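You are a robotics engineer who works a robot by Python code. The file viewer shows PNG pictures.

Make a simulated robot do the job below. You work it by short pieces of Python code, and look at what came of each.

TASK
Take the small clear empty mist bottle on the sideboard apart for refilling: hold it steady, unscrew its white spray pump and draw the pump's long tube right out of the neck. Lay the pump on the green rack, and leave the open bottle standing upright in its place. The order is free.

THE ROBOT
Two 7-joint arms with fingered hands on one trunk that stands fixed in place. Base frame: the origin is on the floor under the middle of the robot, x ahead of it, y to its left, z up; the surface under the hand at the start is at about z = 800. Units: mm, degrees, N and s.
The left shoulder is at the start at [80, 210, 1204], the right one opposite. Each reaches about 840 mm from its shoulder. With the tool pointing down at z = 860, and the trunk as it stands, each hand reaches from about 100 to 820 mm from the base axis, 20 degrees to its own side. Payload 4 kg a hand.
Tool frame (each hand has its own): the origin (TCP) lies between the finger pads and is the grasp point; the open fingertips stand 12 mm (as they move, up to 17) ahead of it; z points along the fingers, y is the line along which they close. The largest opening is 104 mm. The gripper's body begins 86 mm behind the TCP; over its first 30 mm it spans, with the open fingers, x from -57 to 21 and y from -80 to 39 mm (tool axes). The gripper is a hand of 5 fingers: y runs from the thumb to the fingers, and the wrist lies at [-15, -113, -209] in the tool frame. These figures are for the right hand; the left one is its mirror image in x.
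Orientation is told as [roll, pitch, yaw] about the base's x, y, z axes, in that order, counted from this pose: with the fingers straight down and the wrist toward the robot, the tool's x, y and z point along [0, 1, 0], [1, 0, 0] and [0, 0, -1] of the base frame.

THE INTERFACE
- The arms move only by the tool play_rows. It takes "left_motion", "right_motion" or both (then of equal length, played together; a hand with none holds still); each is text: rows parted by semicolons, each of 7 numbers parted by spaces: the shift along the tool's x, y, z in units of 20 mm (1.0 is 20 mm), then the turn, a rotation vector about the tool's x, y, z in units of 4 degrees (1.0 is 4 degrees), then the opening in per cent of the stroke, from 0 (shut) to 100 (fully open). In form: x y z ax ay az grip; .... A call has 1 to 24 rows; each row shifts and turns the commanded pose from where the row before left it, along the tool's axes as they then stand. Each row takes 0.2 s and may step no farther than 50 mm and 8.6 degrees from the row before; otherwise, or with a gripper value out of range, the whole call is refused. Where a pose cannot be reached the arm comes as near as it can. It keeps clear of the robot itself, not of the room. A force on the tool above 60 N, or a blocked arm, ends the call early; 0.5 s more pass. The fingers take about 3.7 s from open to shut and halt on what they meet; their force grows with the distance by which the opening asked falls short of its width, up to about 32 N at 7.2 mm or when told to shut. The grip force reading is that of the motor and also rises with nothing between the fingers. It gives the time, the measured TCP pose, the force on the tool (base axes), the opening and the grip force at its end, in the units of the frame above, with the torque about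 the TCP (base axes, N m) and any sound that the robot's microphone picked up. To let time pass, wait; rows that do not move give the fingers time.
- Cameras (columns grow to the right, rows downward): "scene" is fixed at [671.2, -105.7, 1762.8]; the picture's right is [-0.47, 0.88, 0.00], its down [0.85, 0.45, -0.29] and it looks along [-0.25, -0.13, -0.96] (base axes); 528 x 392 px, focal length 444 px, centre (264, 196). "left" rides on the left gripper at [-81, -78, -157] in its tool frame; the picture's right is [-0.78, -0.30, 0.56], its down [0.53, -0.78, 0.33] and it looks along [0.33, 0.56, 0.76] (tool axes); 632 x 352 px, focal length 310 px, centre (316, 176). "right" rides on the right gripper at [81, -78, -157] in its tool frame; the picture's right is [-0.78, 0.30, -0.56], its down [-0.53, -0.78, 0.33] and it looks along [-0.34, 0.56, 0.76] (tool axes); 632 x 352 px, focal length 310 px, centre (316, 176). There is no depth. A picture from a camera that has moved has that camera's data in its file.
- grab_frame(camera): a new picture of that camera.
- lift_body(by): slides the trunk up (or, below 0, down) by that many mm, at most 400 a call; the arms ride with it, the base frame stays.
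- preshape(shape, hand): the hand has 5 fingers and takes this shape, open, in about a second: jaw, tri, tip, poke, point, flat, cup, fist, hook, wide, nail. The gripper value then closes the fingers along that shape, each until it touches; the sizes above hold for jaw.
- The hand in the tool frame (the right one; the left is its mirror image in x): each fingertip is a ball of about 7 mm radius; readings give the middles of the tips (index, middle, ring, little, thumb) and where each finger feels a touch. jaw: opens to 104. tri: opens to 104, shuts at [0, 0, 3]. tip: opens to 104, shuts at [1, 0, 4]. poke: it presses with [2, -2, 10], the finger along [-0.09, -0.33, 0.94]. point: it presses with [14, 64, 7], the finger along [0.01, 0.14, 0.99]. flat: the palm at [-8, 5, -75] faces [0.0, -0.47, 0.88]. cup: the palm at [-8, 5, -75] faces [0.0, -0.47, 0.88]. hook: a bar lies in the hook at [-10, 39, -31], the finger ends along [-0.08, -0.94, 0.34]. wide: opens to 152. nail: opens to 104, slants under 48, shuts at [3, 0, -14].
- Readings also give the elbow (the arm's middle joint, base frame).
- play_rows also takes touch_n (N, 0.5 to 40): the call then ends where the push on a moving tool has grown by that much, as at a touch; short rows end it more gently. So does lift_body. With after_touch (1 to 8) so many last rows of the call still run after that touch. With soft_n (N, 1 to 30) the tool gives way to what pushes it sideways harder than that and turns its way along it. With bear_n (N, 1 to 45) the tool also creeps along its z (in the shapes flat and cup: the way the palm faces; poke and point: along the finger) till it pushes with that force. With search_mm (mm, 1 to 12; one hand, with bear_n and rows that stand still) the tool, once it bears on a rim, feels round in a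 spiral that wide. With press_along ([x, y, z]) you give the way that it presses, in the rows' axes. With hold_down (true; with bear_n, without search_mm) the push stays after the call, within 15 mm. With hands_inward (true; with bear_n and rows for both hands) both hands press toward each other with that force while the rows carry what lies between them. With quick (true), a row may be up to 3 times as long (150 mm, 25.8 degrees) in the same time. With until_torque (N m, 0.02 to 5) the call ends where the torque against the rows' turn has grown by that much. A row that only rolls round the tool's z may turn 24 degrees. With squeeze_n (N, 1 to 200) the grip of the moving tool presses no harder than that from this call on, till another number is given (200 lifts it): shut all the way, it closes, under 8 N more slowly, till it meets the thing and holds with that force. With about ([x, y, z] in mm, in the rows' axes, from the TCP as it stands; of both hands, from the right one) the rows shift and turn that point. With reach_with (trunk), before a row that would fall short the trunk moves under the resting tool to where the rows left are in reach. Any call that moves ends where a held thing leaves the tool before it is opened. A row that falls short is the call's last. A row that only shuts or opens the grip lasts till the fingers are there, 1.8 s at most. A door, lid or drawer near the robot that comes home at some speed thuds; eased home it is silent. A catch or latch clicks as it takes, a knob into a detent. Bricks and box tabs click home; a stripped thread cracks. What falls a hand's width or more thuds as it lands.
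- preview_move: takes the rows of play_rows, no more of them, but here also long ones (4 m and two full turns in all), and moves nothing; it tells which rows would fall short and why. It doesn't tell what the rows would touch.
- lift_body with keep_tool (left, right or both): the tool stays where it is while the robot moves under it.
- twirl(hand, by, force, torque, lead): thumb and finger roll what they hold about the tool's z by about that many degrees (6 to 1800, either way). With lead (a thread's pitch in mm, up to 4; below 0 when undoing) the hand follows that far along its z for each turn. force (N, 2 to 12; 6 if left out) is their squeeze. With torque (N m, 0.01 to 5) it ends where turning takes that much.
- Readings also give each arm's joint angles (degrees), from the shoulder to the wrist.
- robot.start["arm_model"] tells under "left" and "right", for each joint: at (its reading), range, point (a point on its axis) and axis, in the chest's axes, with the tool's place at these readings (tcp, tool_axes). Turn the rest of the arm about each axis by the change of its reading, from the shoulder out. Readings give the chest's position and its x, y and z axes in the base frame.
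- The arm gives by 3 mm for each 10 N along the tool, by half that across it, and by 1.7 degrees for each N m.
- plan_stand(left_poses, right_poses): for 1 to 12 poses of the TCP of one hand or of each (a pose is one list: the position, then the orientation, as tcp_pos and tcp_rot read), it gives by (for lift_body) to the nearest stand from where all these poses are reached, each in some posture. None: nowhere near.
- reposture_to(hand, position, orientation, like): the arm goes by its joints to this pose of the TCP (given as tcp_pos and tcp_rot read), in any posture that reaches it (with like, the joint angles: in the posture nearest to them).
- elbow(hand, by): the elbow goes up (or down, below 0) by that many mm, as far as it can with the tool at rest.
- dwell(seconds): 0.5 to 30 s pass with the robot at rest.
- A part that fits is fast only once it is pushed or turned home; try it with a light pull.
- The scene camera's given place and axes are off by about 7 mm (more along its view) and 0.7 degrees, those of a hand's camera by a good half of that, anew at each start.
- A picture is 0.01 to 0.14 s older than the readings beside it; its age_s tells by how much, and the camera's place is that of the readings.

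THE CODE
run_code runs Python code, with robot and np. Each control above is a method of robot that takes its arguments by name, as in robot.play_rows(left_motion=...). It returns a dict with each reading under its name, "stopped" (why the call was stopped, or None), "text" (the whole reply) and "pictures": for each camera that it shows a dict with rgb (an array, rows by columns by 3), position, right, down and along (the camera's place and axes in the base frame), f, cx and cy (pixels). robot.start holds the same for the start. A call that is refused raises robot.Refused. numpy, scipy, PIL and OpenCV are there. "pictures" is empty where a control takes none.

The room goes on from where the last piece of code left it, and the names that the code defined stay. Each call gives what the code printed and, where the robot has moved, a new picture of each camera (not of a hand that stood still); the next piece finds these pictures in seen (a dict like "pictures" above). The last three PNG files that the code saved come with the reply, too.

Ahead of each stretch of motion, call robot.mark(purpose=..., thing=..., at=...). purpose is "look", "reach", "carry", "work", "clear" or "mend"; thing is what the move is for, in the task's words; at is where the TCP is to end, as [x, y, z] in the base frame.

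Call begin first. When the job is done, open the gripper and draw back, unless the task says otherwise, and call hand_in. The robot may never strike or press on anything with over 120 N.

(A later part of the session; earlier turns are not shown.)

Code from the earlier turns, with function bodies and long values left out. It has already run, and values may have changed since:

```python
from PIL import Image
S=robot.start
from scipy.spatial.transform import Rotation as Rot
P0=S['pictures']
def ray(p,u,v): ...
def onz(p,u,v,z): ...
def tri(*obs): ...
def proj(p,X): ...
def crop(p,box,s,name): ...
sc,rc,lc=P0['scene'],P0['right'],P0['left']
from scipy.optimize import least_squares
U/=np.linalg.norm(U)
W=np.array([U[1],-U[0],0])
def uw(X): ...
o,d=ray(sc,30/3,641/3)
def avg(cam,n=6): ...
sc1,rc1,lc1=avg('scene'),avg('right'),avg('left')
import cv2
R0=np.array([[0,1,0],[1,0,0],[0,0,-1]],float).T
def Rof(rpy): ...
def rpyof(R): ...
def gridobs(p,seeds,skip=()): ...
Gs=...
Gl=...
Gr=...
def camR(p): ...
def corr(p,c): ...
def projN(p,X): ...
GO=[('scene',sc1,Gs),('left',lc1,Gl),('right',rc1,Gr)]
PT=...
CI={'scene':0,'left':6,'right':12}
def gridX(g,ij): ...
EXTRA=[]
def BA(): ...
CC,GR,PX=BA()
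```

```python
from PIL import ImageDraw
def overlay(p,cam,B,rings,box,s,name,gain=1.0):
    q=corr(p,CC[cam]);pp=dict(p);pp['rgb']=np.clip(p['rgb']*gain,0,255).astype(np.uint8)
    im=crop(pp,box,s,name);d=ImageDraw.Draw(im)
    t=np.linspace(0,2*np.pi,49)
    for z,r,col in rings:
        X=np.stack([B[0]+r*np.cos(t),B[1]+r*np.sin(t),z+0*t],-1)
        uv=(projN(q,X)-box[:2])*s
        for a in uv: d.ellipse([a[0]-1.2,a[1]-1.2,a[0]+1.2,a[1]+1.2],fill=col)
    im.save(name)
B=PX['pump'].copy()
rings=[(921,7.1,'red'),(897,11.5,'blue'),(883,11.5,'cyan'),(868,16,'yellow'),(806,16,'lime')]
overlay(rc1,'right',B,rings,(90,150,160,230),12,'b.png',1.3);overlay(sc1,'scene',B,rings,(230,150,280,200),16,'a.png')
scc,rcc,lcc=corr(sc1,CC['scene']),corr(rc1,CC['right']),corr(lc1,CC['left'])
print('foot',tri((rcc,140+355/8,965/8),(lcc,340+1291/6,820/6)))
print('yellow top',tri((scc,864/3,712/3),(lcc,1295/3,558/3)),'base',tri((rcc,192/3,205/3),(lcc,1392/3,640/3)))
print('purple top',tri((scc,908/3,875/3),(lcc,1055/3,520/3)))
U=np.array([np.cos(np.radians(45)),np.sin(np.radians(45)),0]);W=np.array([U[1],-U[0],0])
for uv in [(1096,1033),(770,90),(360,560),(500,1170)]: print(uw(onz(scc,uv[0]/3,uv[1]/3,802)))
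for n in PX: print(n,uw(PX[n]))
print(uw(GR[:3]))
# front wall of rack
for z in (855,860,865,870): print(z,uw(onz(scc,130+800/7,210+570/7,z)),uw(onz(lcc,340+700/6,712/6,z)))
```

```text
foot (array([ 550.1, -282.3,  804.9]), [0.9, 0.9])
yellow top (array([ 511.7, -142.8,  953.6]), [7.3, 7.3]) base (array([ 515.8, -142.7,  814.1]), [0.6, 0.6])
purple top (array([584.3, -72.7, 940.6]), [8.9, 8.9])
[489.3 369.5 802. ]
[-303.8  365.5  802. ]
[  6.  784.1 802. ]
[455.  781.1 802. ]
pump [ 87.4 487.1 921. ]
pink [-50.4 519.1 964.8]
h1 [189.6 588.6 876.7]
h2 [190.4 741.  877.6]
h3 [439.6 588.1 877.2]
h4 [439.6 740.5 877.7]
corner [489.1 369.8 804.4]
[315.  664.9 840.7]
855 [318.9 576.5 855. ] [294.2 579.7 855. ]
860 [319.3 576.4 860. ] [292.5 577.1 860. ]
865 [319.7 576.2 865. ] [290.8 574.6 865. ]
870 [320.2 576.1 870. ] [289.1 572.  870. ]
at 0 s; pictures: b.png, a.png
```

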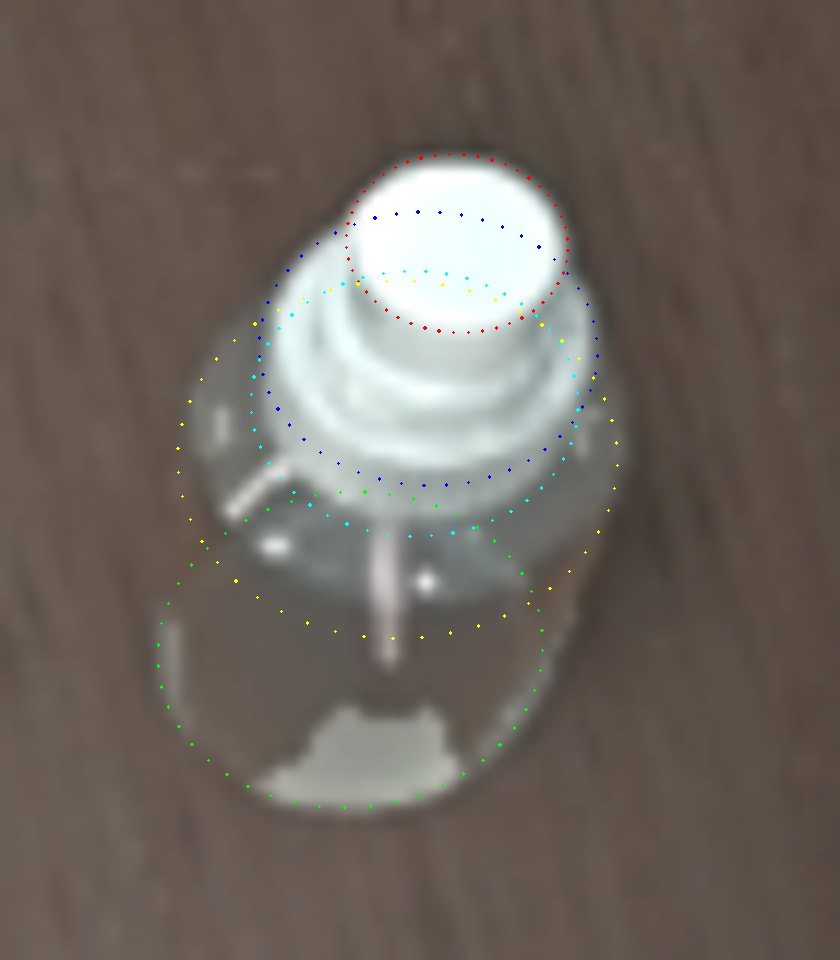

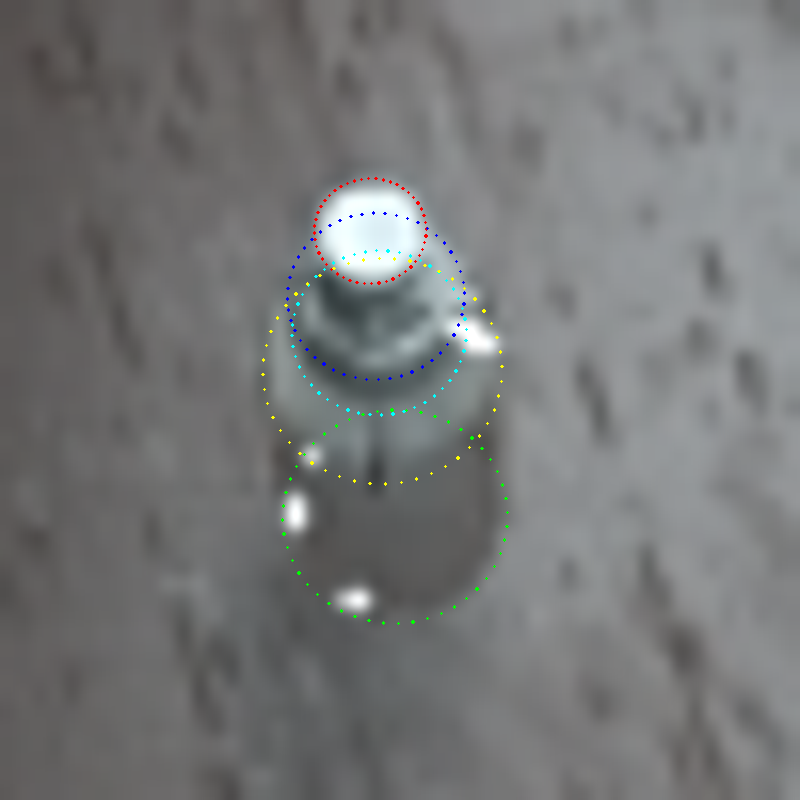

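```python
from scipy.spatial.transform import Slerp
from math import comb
ST=dict(S)
def pose(h): return np.array(ST[h+'_tcp_pos'],float),Rof(ST[h+'_tcp_rot'])
def show(r,keys=('tcp_pos','tcp_rot','contact_force','ft_torque','gripper_width','gripper_force')):
    global ST
    ST.update(r); print(r['text'])
def bez(P,t):
    n=len(P)-1;return sum(comb(n,k)*t**k*(1-t)**(n-k)*np.array(P[k],float) for k in range(n+1))
def ease(t): return 0.35*t+0.65*(3*t*t-2*t**3)
def path(P,Ra,Rb,ga,gb,n,gn=None):
    sl=Slerp([0,1],Rot.from_matrix([Ra,Rb]));gn=gn or n
    return [(bez(P,ease(k/n)),sl(ease(k/n)).as_matrix(),ga+(gb-ga)*min(1,k/gn)) for k in range(n+1)]
def rows(pp):
    out=[]
    for (p,R,_),(q,Q,g) in zip(pp[:-1],pp[1:]):
        d=R.T@(q-p)/20;r=np.degrees(Rot.from_matrix(R.T@Q).as_rotvec())/4
        out.append(' '.join(f'{v:.4f}' for v in [*d,*r])+f' {np.clip(g/1.04,0,100):.1f}')
    return '; '.join(out)
def Rside(az,tilt,xup):
    a=np.radians(az);t=np.radians(tilt)
    z=np.array([np.cos(a)*np.cos(t),np.sin(a)*np.cos(t),-np.sin(t)]);x=np.array([np.cos(a)*np.sin(t),np.sin(a)*np.sin(t),np.cos(t)])*(1 if xup else -1)
    return np.array([x,np.cross(z,x),z]).T
def spheres(h,p,R,g,shape):
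    o=g/2+7
    s=[(6,o,3,8),(0,-o,2,8),(10,o*.4+36,-28,11),(12,32,-68,13),(0,-o*.6-15,-35,12),(0,-40,-85,24),(-15,0,-95,36),(-45,22,-75,14),(-15,-45,-130,40),(-15,-80,-168,42),(-15,-113,-209,55),(81,-78,-157,28),(45,-80,-165,16)]
    if shape=='tip': s+=[(-10,12,-21,10),(-28,12,-23,10),(-46,12,-31,10)]
    else: s+=[(-11,o,4,8),(-28,60,0,8),(-43,57,-19,8),(-10,62,-30,11),(-30,62,-32,11),(-48,50,-45,10)]
    s=np.array(s,float)
    if h=='left': s[:,0]*=-1
    return p+s[:,:3]@R.T,s[:,3]
OBS={'yellow':(514,-143,26,957),'purple':(586,-73,26,945),'pink':(331,-403,27,967),'bottle':(406,-283,16,921),'funnel':(474,-482,22,860)}
def clear(h,pp,shape):
    m={k:1e9 for k in OBS};m['table']=1e9
    for p,R,g in pp:
        c,r=spheres(h,p,R,g,shape)
        for k,(x,y,ra,top) in OBS.items():
            d=np.hypot(np.clip(np.hypot(c[:,0]-x,c[:,1]-y)-ra,0,None),np.clip(c[:,2]-top,0,None))-r;m[k]=min(m[k],d.min())
        m['table']=min(m['table'],(c[:,2]-r).min()-803)
    return {k:round(float(v)) for k,v in m.items()}
def mutual(pl,pr,sl='tri',sr='tip'):
    m=1e9
    for a,b in zip(pl,pr):
        c,r=spheres('left',*a,sl);d,s=spheres('right',*b,sr)
        m=min(m,(np.linalg.norm(c[:,None]-d[None],axis=2)-r[:,None]-s[None]).min())
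    return round(float(m))
RL=Rside(-98,25,False)
gL=np.array([B[0],B[1],850])-2.6*np.array([RL[0,2],RL[1,2],0])/np.cos(np.radians(25))
preL=gL-48*RL[:,2]
pL,RL0=pose('left');pR,RR0=pose('right')
RR=Rof([0,0,20]);preR=np.array([B[0],B[1],955])
ppL=path([pL,[405,-130,1060],preL-70*RL[:,2]+[-15,0,30],preL],RL0,RL,104,64,16,10)
ppR=path([pR,[395,-320,1060],preR+[0,0,50],preR],RR0,RR,104,44,16,14)
print(preL,rpyof(RL),clear('left',ppL,'tri'),clear('right',ppR,'tip'),mutual(ppL,ppR))
for yaw in (0,20,40,60): print(yaw,mutual([(gL,RL,31)],[(np.array([B[0],B[1],896]),Rof([0,0,yaw]),40)]),clear('right',[(np.array([B[0],B[1],896]),Rof([0,0,yaw]),40)],'tip'))
print(clear('left',[(gL,RL,64)],'tri'))
print(robot.preview_move(left_motion=rows(ppL+[(gL,RL,64)]),right_motion=rows(ppR+[(preR-[0,0,59],RR,44)]))['text'])
```

```text
[ 412.68968598 -236.95900266  870.28567656] [-6.50000000e+01  1.27222187e-14 -8.00000000e+00] {'yellow': 1, 'purple': 89, 'pink': 140, 'bottle': 33, 'funnel': 206, 'table': 28} {'yellow': 98, 'purple': 197, 'pink': 76, 'bottle': 26, 'funnel': 181, 'table': 141} 64
0 13 {'yellow': 106, 'purple': 203, 'pink': 62, 'bottle': -10, 'funnel': 146, 'table': 82}
20 14 {'yellow': 95, 'purple': 194, 'pink': 53, 'bottle': -10, 'funnel': 148, 'table': 82}
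40 16 {'yellow': 91, 'purple': 191, 'pink': 50, 'bottle': -10, 'funnel': 156, 'table': 82}
60 19 {'yellow': 95, 'purple': 196, 'pink': 52, 'bottle': -10, 'funnel': 167, 'table': 82}
{'yellow': 43, 'purple': 141, 'pink': 97, 'bottle': 15, 'funnel': 164, 'table': 8}
every row is in reach
left fingertips at the last pose, as now bent (base frame): [[462.0, -293.0, 855.0], [464.0, -287.0, 839.0], [467.0, -277.0, 826.0], [467.0, -253.0, 820.0], [347.0, -273.0, 850.0]]
right fingertips at the last pose, as now bent (base frame): [[458.0, -257.0, 894.0], [465.0, -272.0, 893.0], [471.0, -288.0, 897.0], [474.0, -303.0, 916.0], [350.0, -302.0, 895.0]]
at 0 s; pictures: scene
```

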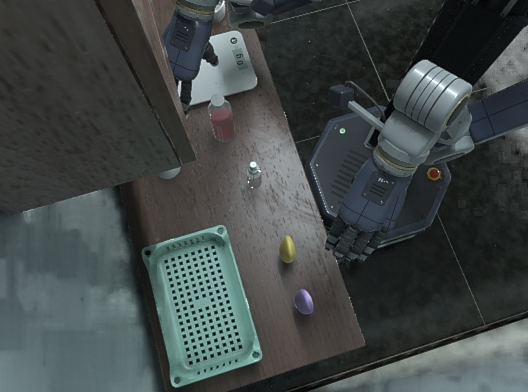

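```python
RL=Rside(-90,26,False)
gL=np.array([B[0],B[1],851])-2.6*np.array([0,-1,0])
preL=gL-42*RL[:,2]+[0,0,4]
RR=Rof([0,0,25])
ppL=path([pL,[400,-130,1070],[388,-215,960],preL],RL0,RL,104,62,16,10)
ppR=path([pR,[395,-340,1060],preR+[0,0,50],preR],RR0,RR,104,44,16,14)
print(preL,rpyof(RL),clear('left',ppL,'tri'),clear('right',ppR,'tip'),mutual(ppL,ppR))
c,r=spheres('left',gL,RL,31,'tri');d,s=spheres('right',np.array([B[0],B[1],896]),RR,40,'tip')
D=np.linalg.norm(c[:,None]-d[None],axis=2)-r[:,None]-s[None];print(D.min(1).round())
print(robot.preview_move(left_motion=rows(ppL+[(gL,RL,64)]),right_motion=rows(ppR+[(preR-[0,0,59],RR,44)]))['text'])
```

```text
[ 406.27341999 -242.26375747  873.41158817] [-64.   0.   0.] {'yellow': 19, 'purple': 113, 'pink': 128, 'bottle': 28, 'funnel': 207, 'table': 32} {'yellow': 96, 'purple': 195, 'pink': 70, 'bottle': 26, 'funnel': 182, 'table': 141} 42
[ 27.  30.  13.  20.  33.  56.  38.  66.  80. 117. 117.  39.  86.  39.
  61.  67.  39.  54.  67.]
every row is in reach
left fingertips at the last pose, as now bent (base frame): [[463.0, -285.0, 856.0], [464.0, -279.0, 841.0], [465.0, -268.0, 827.0], [463.0, -244.0, 822.0], [346.0, -282.0, 851.0]]
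right fingertips at the last pose, as now bent (base frame): [[456.0, -252.0, 894.0], [464.0, -267.0, 893.0], [471.0, -282.0, 897.0], [475.0, -297.0, 916.0], [352.0, -307.0, 895.0]]
at 0 s; pictures: scene
```

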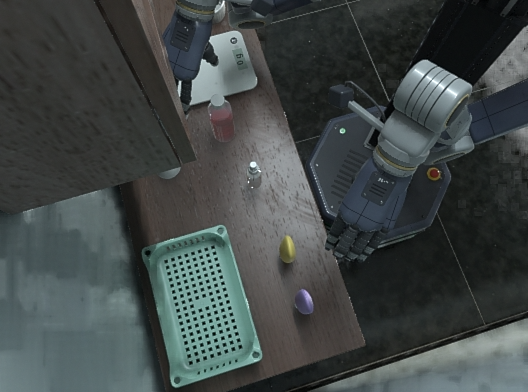

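```python
ppL=path([pL,[395,-125,1070],[376,-220,962],preL],RL0,RL,104,62,16,10)
print(clear('left',ppL,'tri'),mutual(ppL,ppR))
robot.mark(purpose='reach',thing='clear mist bottle and its white spray pump',at=[float(v) for v in preL])
r=robot.preshape(shape='tri',hand='left');print(r['left_fingertips'])
r=robot.preshape(shape='tip',hand='right');print(r['right_fingertips'])
r=robot.play_rows(left_motion=rows(ppL),right_motion=rows(ppR));show(r)
sc2,rc2,lc2=avg('scene'),avg('right'),avg('left');ST2=dict(ST)
crop(rc2,(0,0,632,352),3,'a.png');crop(lc2,(0,0,632,352),3,'b.png');crop(sc2,(130,20,450,300),4,'c.png')
```

```text
{'yellow': 26, 'purple': 118, 'pink': 128, 'bottle': 28, 'funnel': 207, 'table': 32} 40
[[-7.8, 58.4, 3.5], [9.9, 58.7, 4.3], [25.5, -8.0, -50.3], [36.2, -9.0, -54.6], [0.4, -58.6, 2.3]]
[[1.1, 58.4, 2.7], [-9.6, -4.0, -43.4], [-24.8, -7.4, -50.5], [-36.5, -8.9, -55.5], [-0.9, -59.2, 1.9]]
time: 6.2
left_tcp_pos: [405.0, -242.1, 874.5]
left_tcp_rot: [-63.8, -0.3, 0.0]
left_contact_force: [0.6, 0.0, 0.8]
left_ft_torque: [-0.03, 0.03, 0.01]
left_gripper_width: 63.9
left_gripper_force: 0.0
left_shape: tri
left_fingertips: [[-9.4, 37.5, 4.0], [7.4, 38.4, 3.8], [25.4, -7.1, -55.3], [36.1, -7.9, -61.4], [-0.3, -39.6, 2.8]]
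left_joint angles: [-77.6, 11.9, 32.2, 84.9, 3.7, -25.7, 62.5]
left_elbow: [79.2, 165.5, 907.3]
right_tcp_pos: [405.6, -281.8, 956.4]
right_tcp_rot: [0.0, 0.0, 24.6]
right_contact_force: [0.2, 0.2, 0.4]
right_ft_torque: [0.0, -0.01, -0.02]
right_gripper_width: 43.4
right_gripper_force: 0.1
right_shape: tip
right_fingertips: [[-0.5, 29.4, 3.4], [-8.5, -3.8, -47.1], [-24.6, -6.9, -55.3], [-36.7, -8.4, -62.0], [-1.6, -29.8, 3.5]]
right_joint angles: [83.4, 41.7, -66.3, 120.2, 57.5, -90.9, -10.0]
right_elbow: [83.7, -404.7, 971.8]
left joints allow a turn about the tool's z of: [10.0, -190.0]
right joints allow a turn about the tool's z of: [60.0, -190.0]
trunk travel left (down, up): [-579.0, 261.0]
chest position: [0.9, -2.3, 1204.2]
chest axes: [[1.0, 0.0, -0.0015], [0.0, 1.0, 0.0013], [0.0015, -0.0013, 1.0]]
at 6 s; pictures: scene, right, left, a.png, b.png, c.png
```

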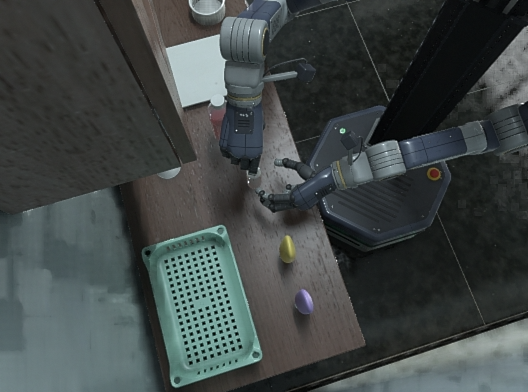

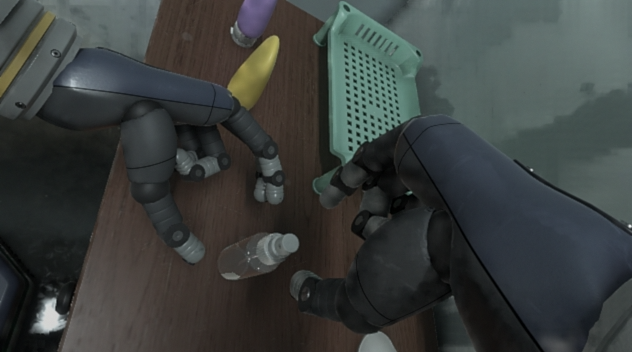

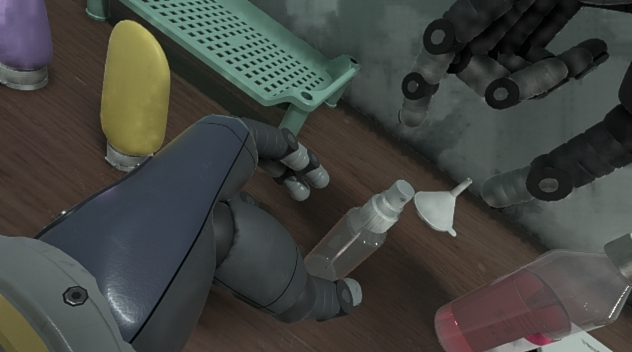

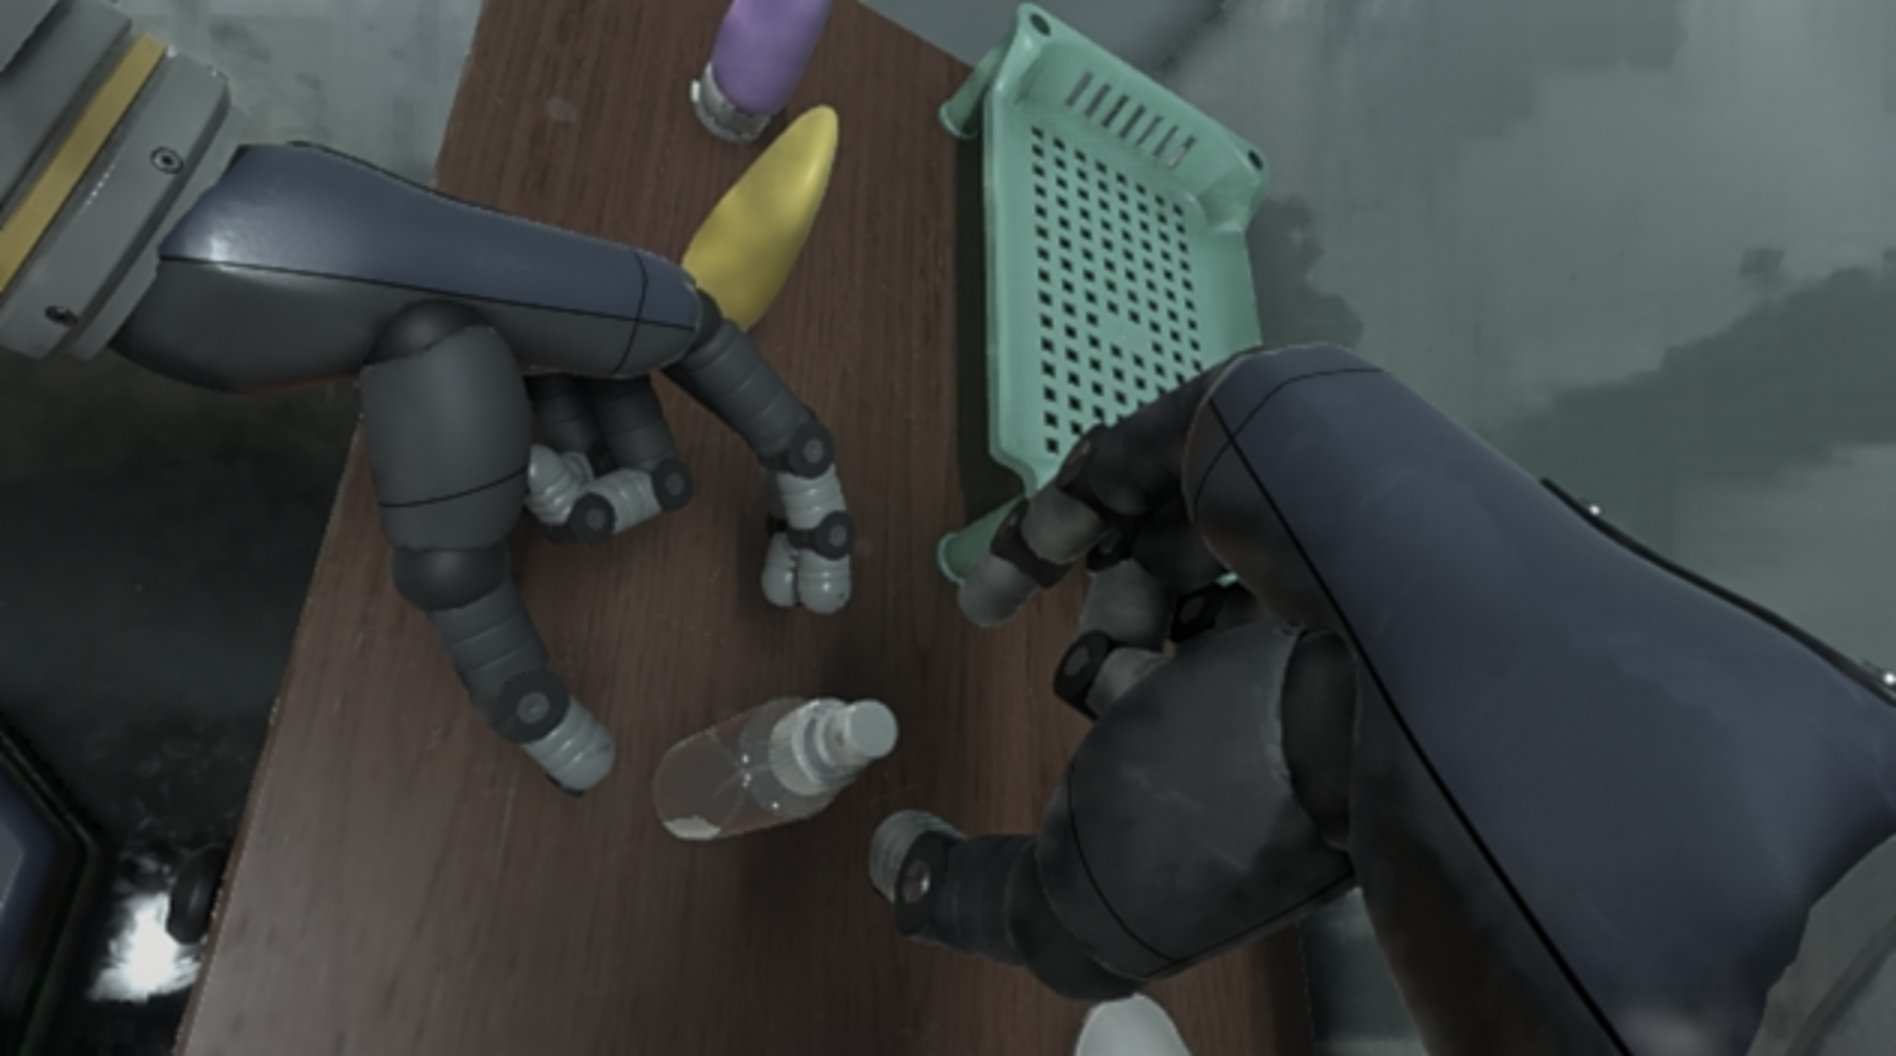

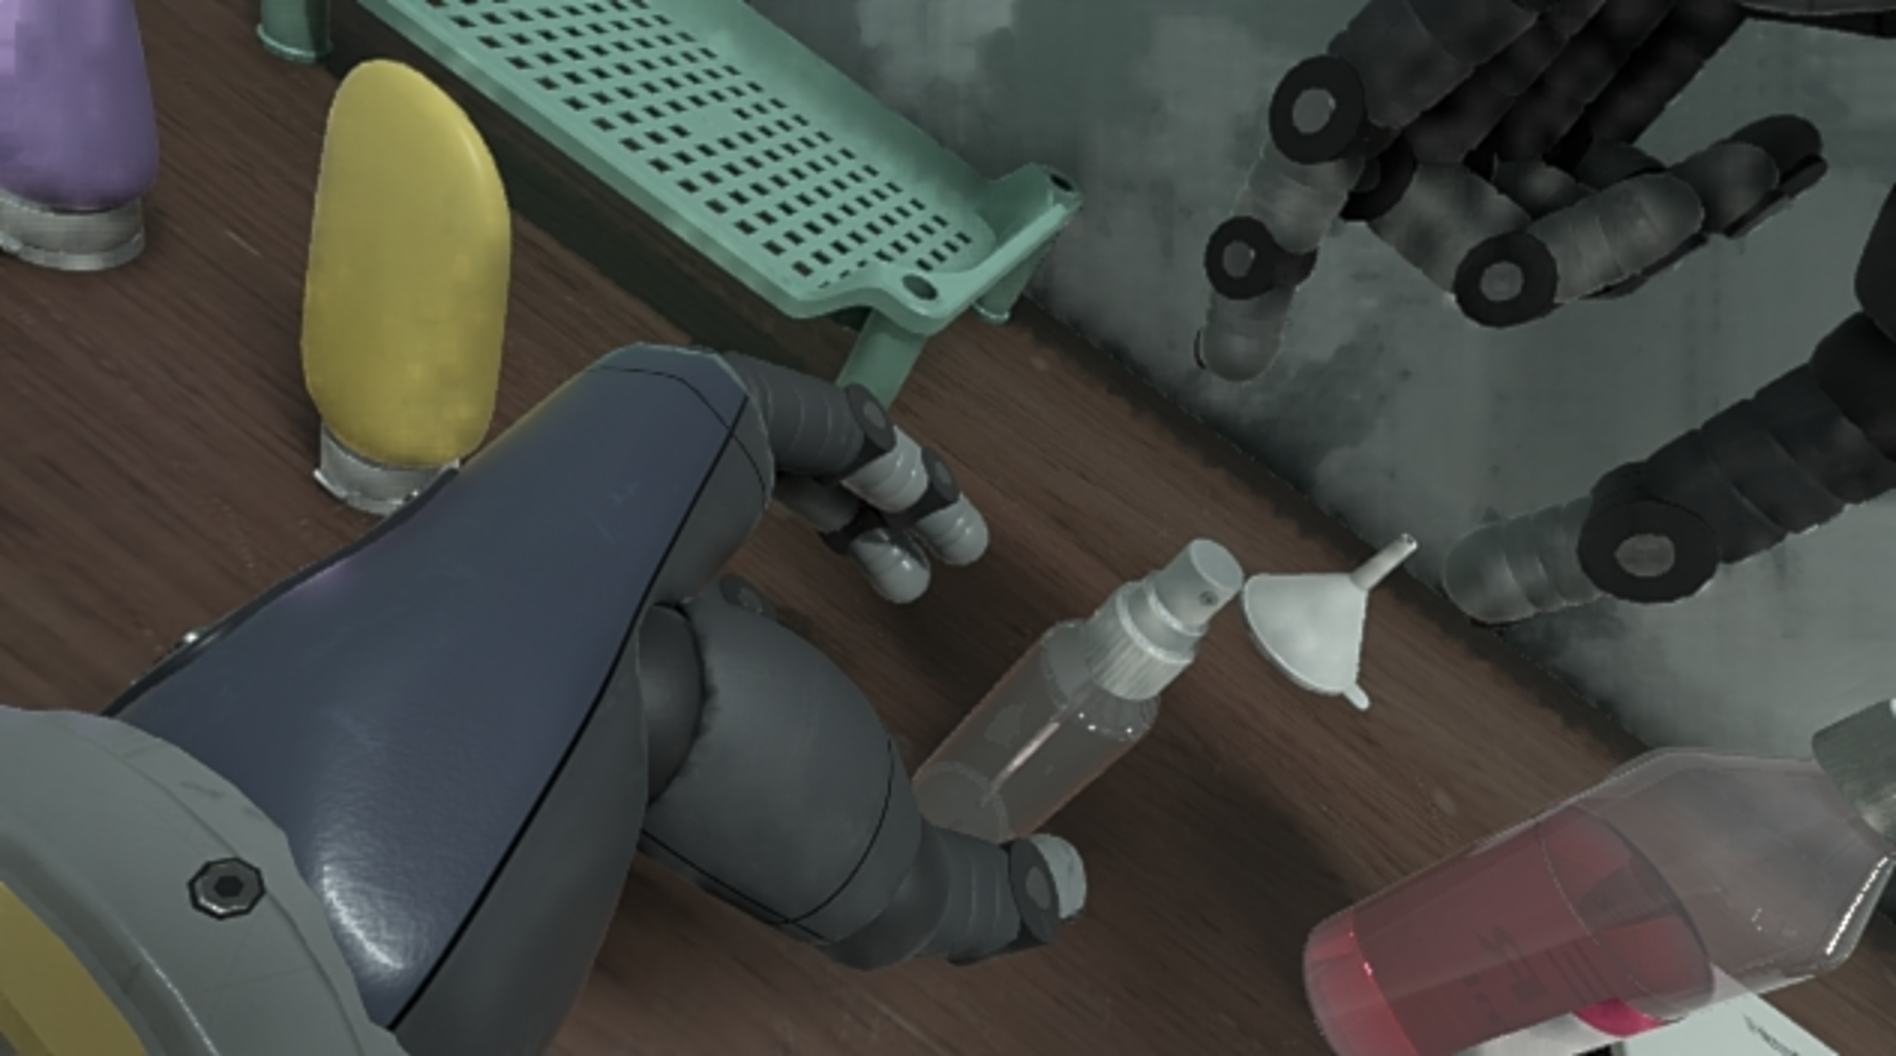

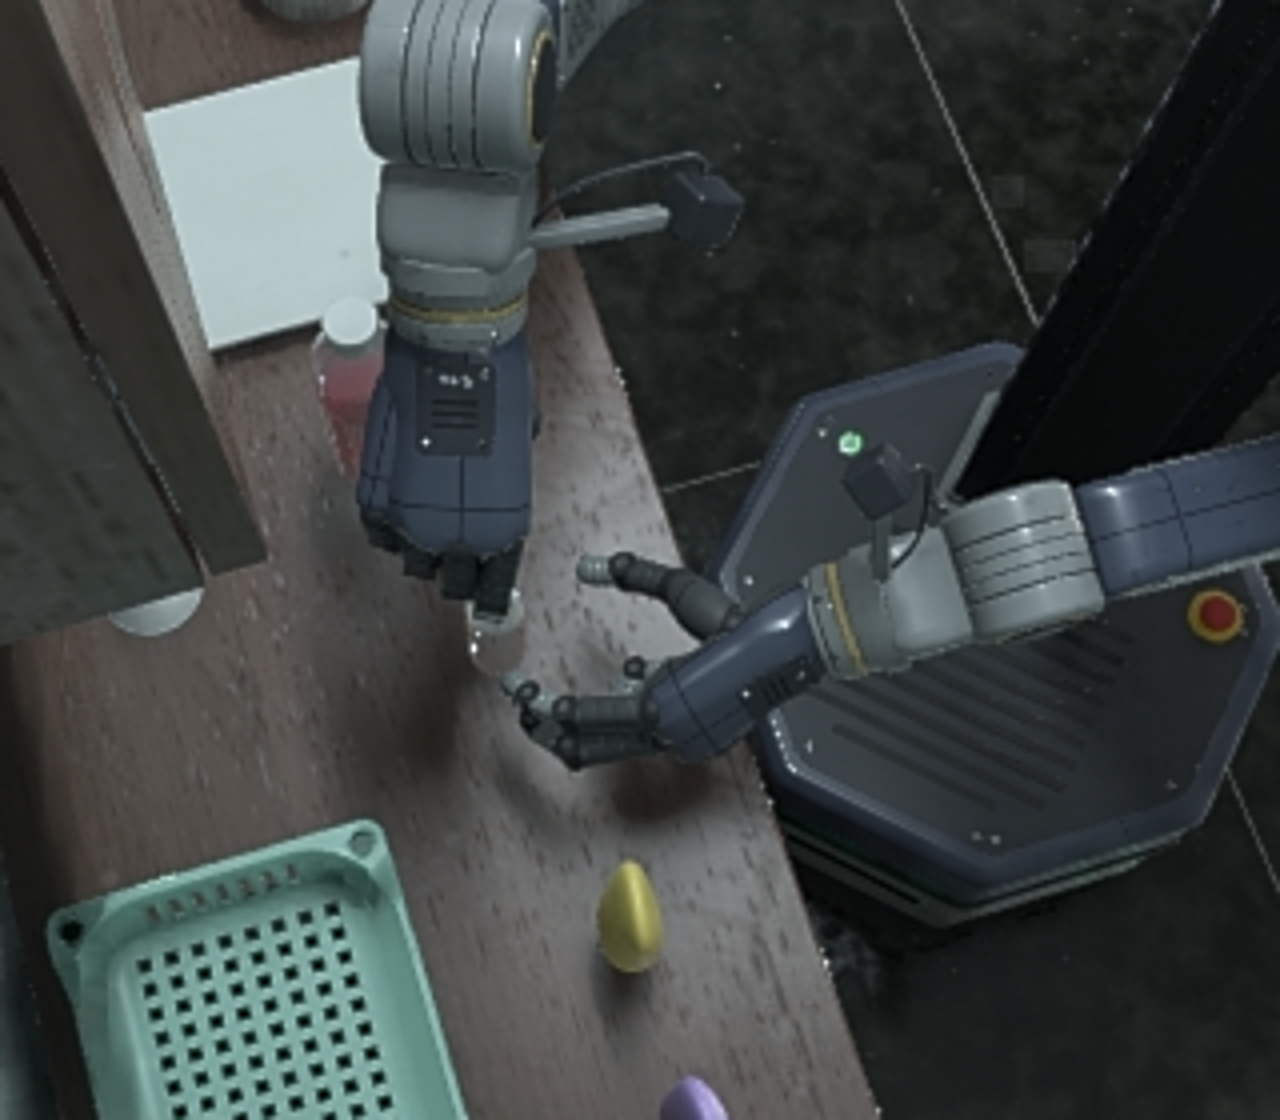

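```python
def tipsW(h,st=None):
    st=st or ST
    return np.array(st[h+'_tcp_pos'])+np.array(st[h+'_fingertips'])@Rof(st[h+'_tcp_rot']).T
PT['pump']+=[('right',rc2,873/3,729/3),('left',lc2,1216/3,567/3)]
PT['h1']+=[('left',lc2,919/3,288/3)];PT['h2']+=[('left',lc2,1061/3,182/3)]
PT['h3']+=[('right',rc2,1038/3,24/3)];PT['h4']+=[('right',rc2,1255/3,160/3)]
GO+=[('right',rc2,gridobs(rc2,[((i,j),tuple(projN(corr(rc2,CC['right']),gridX(GR,[(i,j)]))[0])) for i,j in [(3,0),(16,0),(16,7),(8,7)]],skip=[(i,j) for i in range(7) for j in range(8)]))]
TL,TR=tipsW('left'),tipsW('right')
EXTRA=[('left',lc2,TL[0],np.array([961,538])/3,1.5),('left',lc2,TL[1],np.array([903,576])/3,1.5),('left',lc2,TR[0],np.array([1239,343])/3,2),('left',lc2,TR[4],np.array([1492,573])/3,2),
       ('right',rc2,TL[0],np.array([824,588])/3,1.5),('right',rc2,TL[4],np.array([585,760])/3,1.5),('right',rc2,TR[0],np.array([988,597])/3,1.5)]
CC,GR,PX=BA()
for c,p,X,uv,s in EXTRA: print(c,(projN(corr(p,CC[c]),X)[0]-uv).round(1))
B=PX['pump'].copy();T=B[2]
rings=[(T,7,'red'),(T-22,10.8,'blue'),(T-36,10.8,'cyan'),(T-48,15.3,'yellow'),(T-117,15.3,'lime')]
overlay(rc2,'right',B,rings,(205,215,315,295),11,'a.png',1.3);overlay(lc2,'left',B,rings,(295,170,425,295),9,'b.png',1.3)
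```

```text
77 homog rms 0.2528816
cost 51.61770389363897 958
scene [-2.44  1.59 -3.47 -0.34 -0.53 -0.16] [3.25 3.88 2.1  0.24 0.2  0.11]
left [-1.15 -0.49 -1.38  0.05 -0.33 -0.2 ] [0.56 0.57 0.72 0.11 0.1  0.07]
right [-3.17 -2.46  7.73 -0.19 -0.24  0.16] [0.56 0.71 0.74 0.11 0.07 0.06]
grid [ 697.46 -245.74  835.8    45.17   13.03   14.55] [1.02 0.58 0.76 0.1  0.03 0.03]
pump [ 409.4 -281.4  916. ] [0.5 0.4 0.6]
pink [ 334.5 -402.   961.1] [0.5 0.8 2. ]
h1 [ 554.2 -280.7  872. ] [0.8 0.5 0.7]
h2 [ 662.9 -388.5  872.9] [1.1 0.6 0.8]
h3 [ 731.1 -102.   871.9] [1.3 0.8 1. ]
h4 [ 839.8 -210.7  872.7] [1.5 0.8 1. ]
corner [611.   87.8 799.5] [1.3 1.4 2.1]
left [-0.9 -0.2]
left [-0.7 -1.3]
left [1.  0.1]
left [1.3 2.6]
right [-0.5  0. ]
right [-4.  -2.2]
right [ 1.9 -1. ]
at 6 s; pictures: a.png, b.png
```

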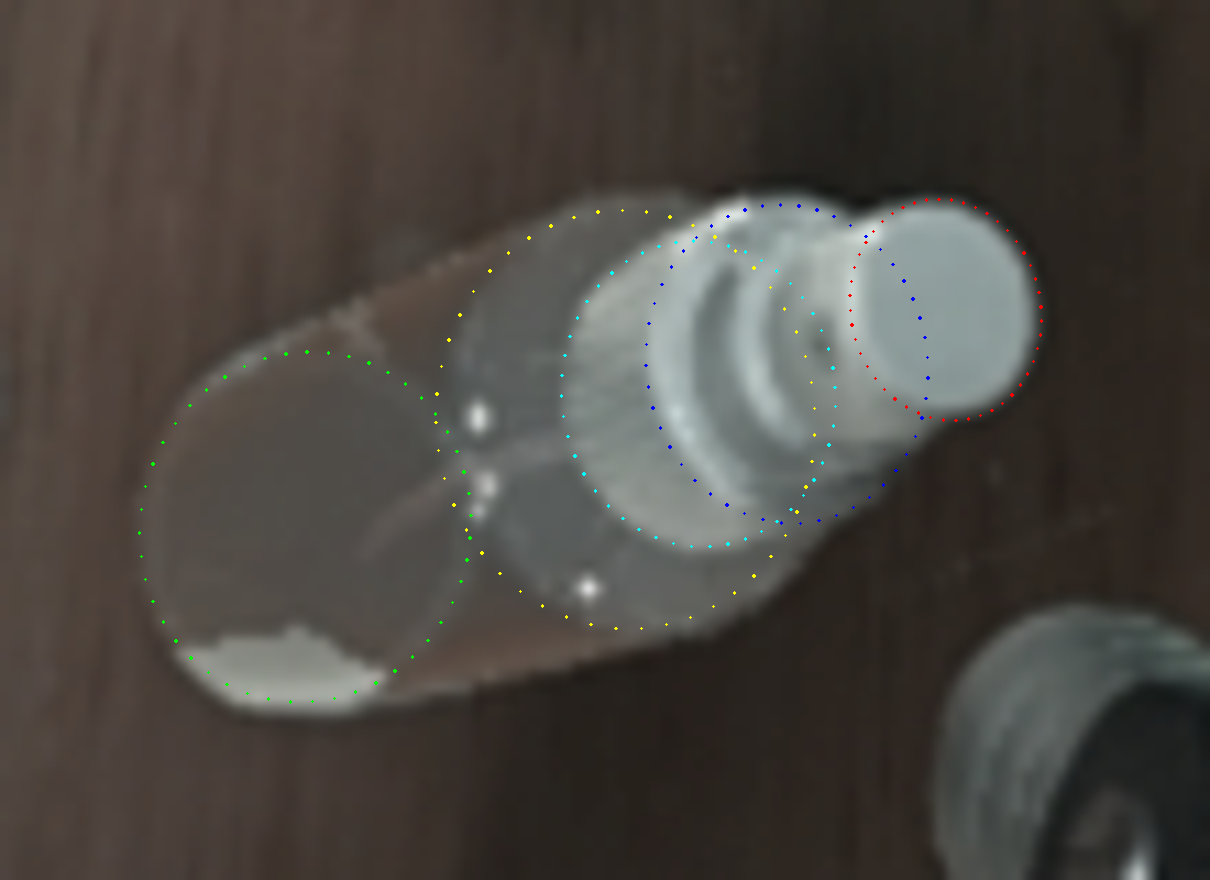

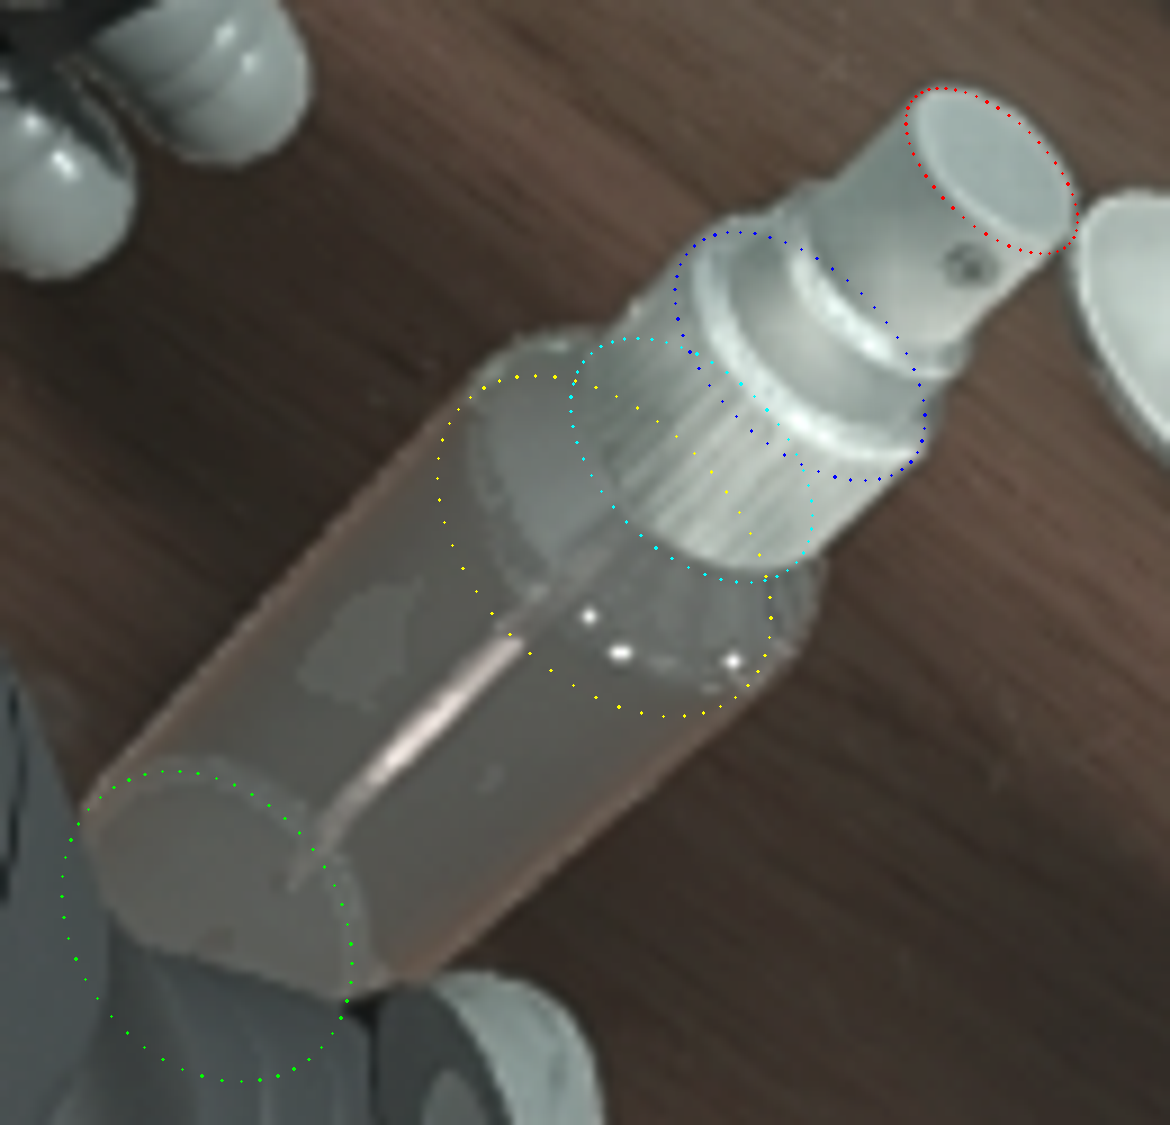

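```python
pL,RLm=pose('left')
gL=np.array([B[0]+0.4,B[1]+3.3,846])
pp=path([pL,gL],RLm,RL,62,42,6)
print(clear('left',pp,'tip'))
pp+=[(gL,RL,36),(gL,RL,0),(gL,RL,0)]
robot.mark(purpose='reach',thing='clear mist bottle',at=[float(v) for v in gL])
r=robot.play_rows(left_motion=rows(pp),squeeze_n=24);show(r)
rc3,lc3=avg('right'),avg('left')
rings=[(T,7,'red'),(T-21,10.8,'blue'),(T-35,10.8,'cyan'),(T-45,16,'yellow'),(T-115,16,'lime')]
overlay(rc3,'right',B,rings,(195,195,335,315),8,'a.png',1.3);overlay(lc3,'left',B,rings,(260,110,450,295),6,'b.png',1.3)
```

```text
{'yellow': 47, 'purple': 135, 'pink': 98, 'bottle': 0, 'funnel': 172, 'table': 5}
time: 9.5
left_tcp_pos: [409.1, -277.8, 846.0]
left_tcp_rot: [-64.1, 0.0, -0.1]
left_contact_force: [-0.8, 0.0, 0.7]
left_mean force: [-0.1, 0.25, 0.54]
left_ft_torque: [0.0, 0.02, 0.01]
left_gripper_width: 26.8
left_gripper_force: 24.1
left_shape: tri
left_fingertips: [[-8.1, 20.6, 4.5], [8.8, 21.0, 3.4], [25.3, -7.9, -63.3], [36.7, -8.2, -68.6], [0.2, -19.4, 2.3]]
left_touch: [[-7.6, 17.0, 3.2], [8.5, 17.1, 5.2], -, -, [-1.9, -14.8, 3.0]]
left_joint angles: [-77.2, 17.7, 32.1, 73.4, 1.1, -19.3, 62.7]
left_elbow: [85.3, 134.1, 910.2]
right_tcp_pos: [405.7, -281.8, 956.3]
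right_tcp_rot: [0.0, 0.0, 24.6]
right_contact_force: [-0.9, 0.6, -0.3]
right_mean force: [-0.03, 0.27, 0.01]
right_ft_torque: [0.01, -0.01, -0.02]
right_gripper_width: 43.4
right_gripper_force: 0.0
right_shape: tip
right_fingertips: [[-0.5, 29.4, 3.4], [-8.5, -3.8, -47.1], [-24.6, -6.9, -55.3], [-36.7, -8.4, -62.0], [-1.6, -29.8, 3.5]]
right_joint angles: [83.3, 41.7, -66.3, 120.2, 57.5, -90.9, -10.0]
right_elbow: [83.3, -402.1, 972.9]
left joints allow a turn about the tool's z of: [10.0, -180.0]
trunk travel left (down, up): [-579.0, 261.0]
chest position: [0.9, -2.5, 1204.2]
chest axes: [[1.0, 0.0, -0.0015], [0.0, 1.0, 0.0014], [0.0015, -0.0014, 1.0]]
at 9 s; pictures: scene, left, a.png, b.png
```

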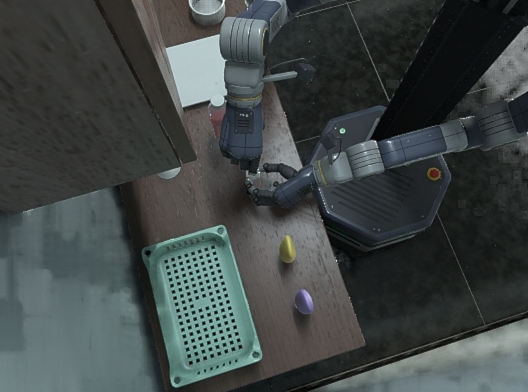

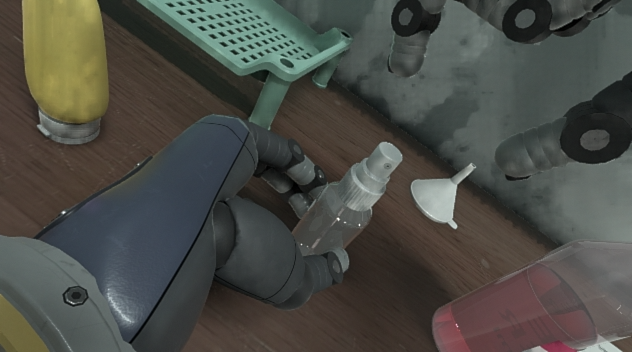

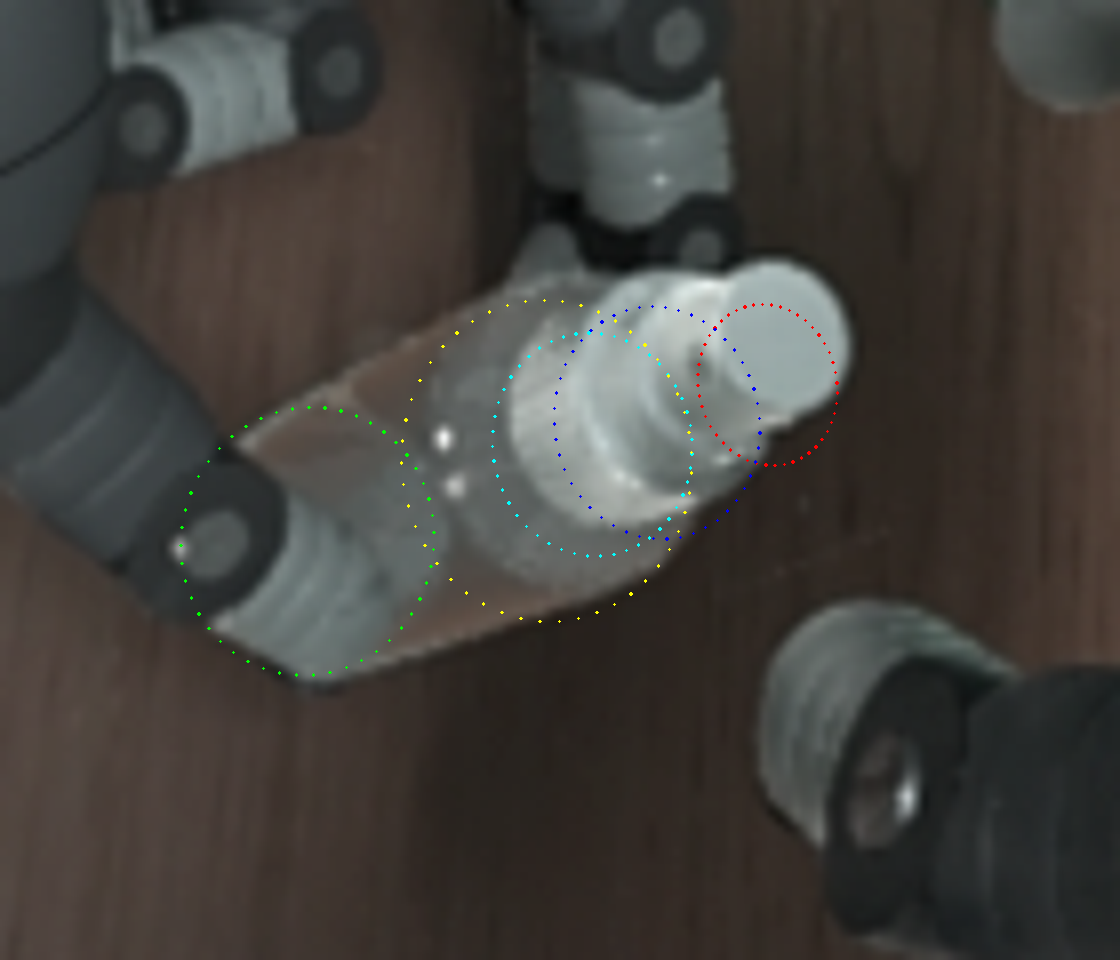

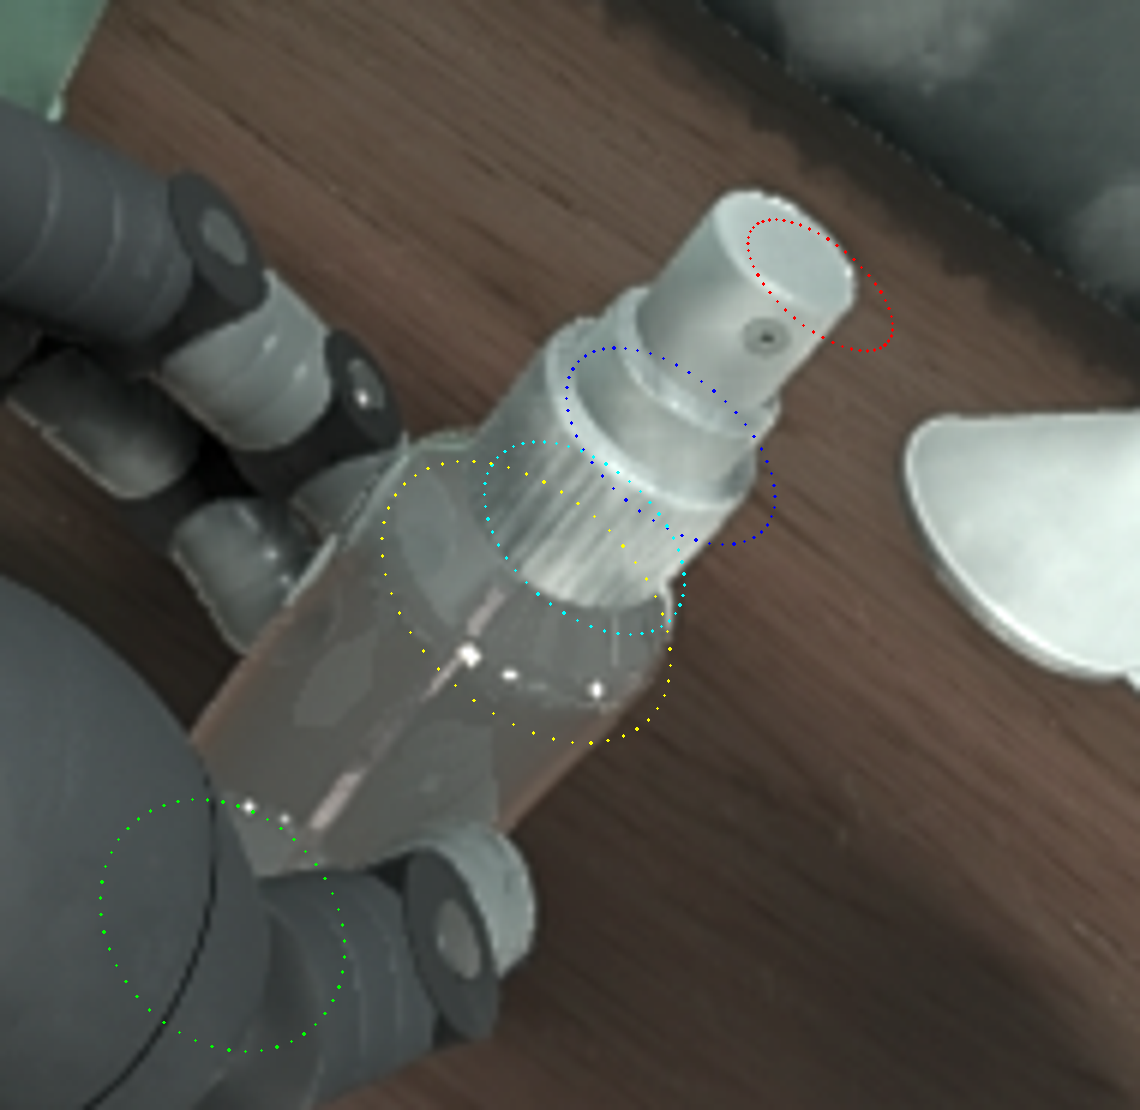

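```python
rq,lq=corr(rc3,CC['right']),corr(lc3,CC['left'])
top,e=tri((rq,195+781/8,195+337/8),(lq,260+784/6,110+252/6));print(top,e)
def overlay2(p,cam,top,ax,rings,box,s,name,gain=1.2):
    q=corr(p,CC[cam]);pp=dict(p);pp['rgb']=np.clip(p['rgb']*gain,0,255).astype(np.uint8)
    im=crop(pp,box,s,name);d=ImageDraw.Draw(im)
    t=np.linspace(0,2*np.pi,49)[:,None];e1=np.cross(ax,[0.3,1,0.1]);e1/=np.linalg.norm(e1);e2=np.cross(ax,e1)
    for z,r,col in rings:
        X=top-z*ax+r*np.cos(t)*e1+r*np.sin(t)*e2
        for a in (projN(q,X)-box[:2])*s: d.ellipse([a[0]-1.2,a[1]-1.2,a[0]+1.2,a[1]+1.2],fill=col)
    im.save(name)
ax=top-np.array([B[0]-0.5,B[1],800.6]);ax/=np.linalg.norm(ax);print(ax)
RG=[(0,7,'red'),(21,10.8,'blue'),(35,10.8,'cyan'),(45,16,'yellow'),(115,16,'lime')]
overlay2(rc3,'right',top,ax,RG,(195,195,335,315),8,'a.png');overlay2(lc3,'left',top,ax,RG,(260,110,450,295),6,'b.png')
```

```text
[ 412.9 -279.2  916. ] [0.3, 0.3]
[0.0346411  0.01874472 0.99922401]
at 9 s; pictures: a.png, b.png
```

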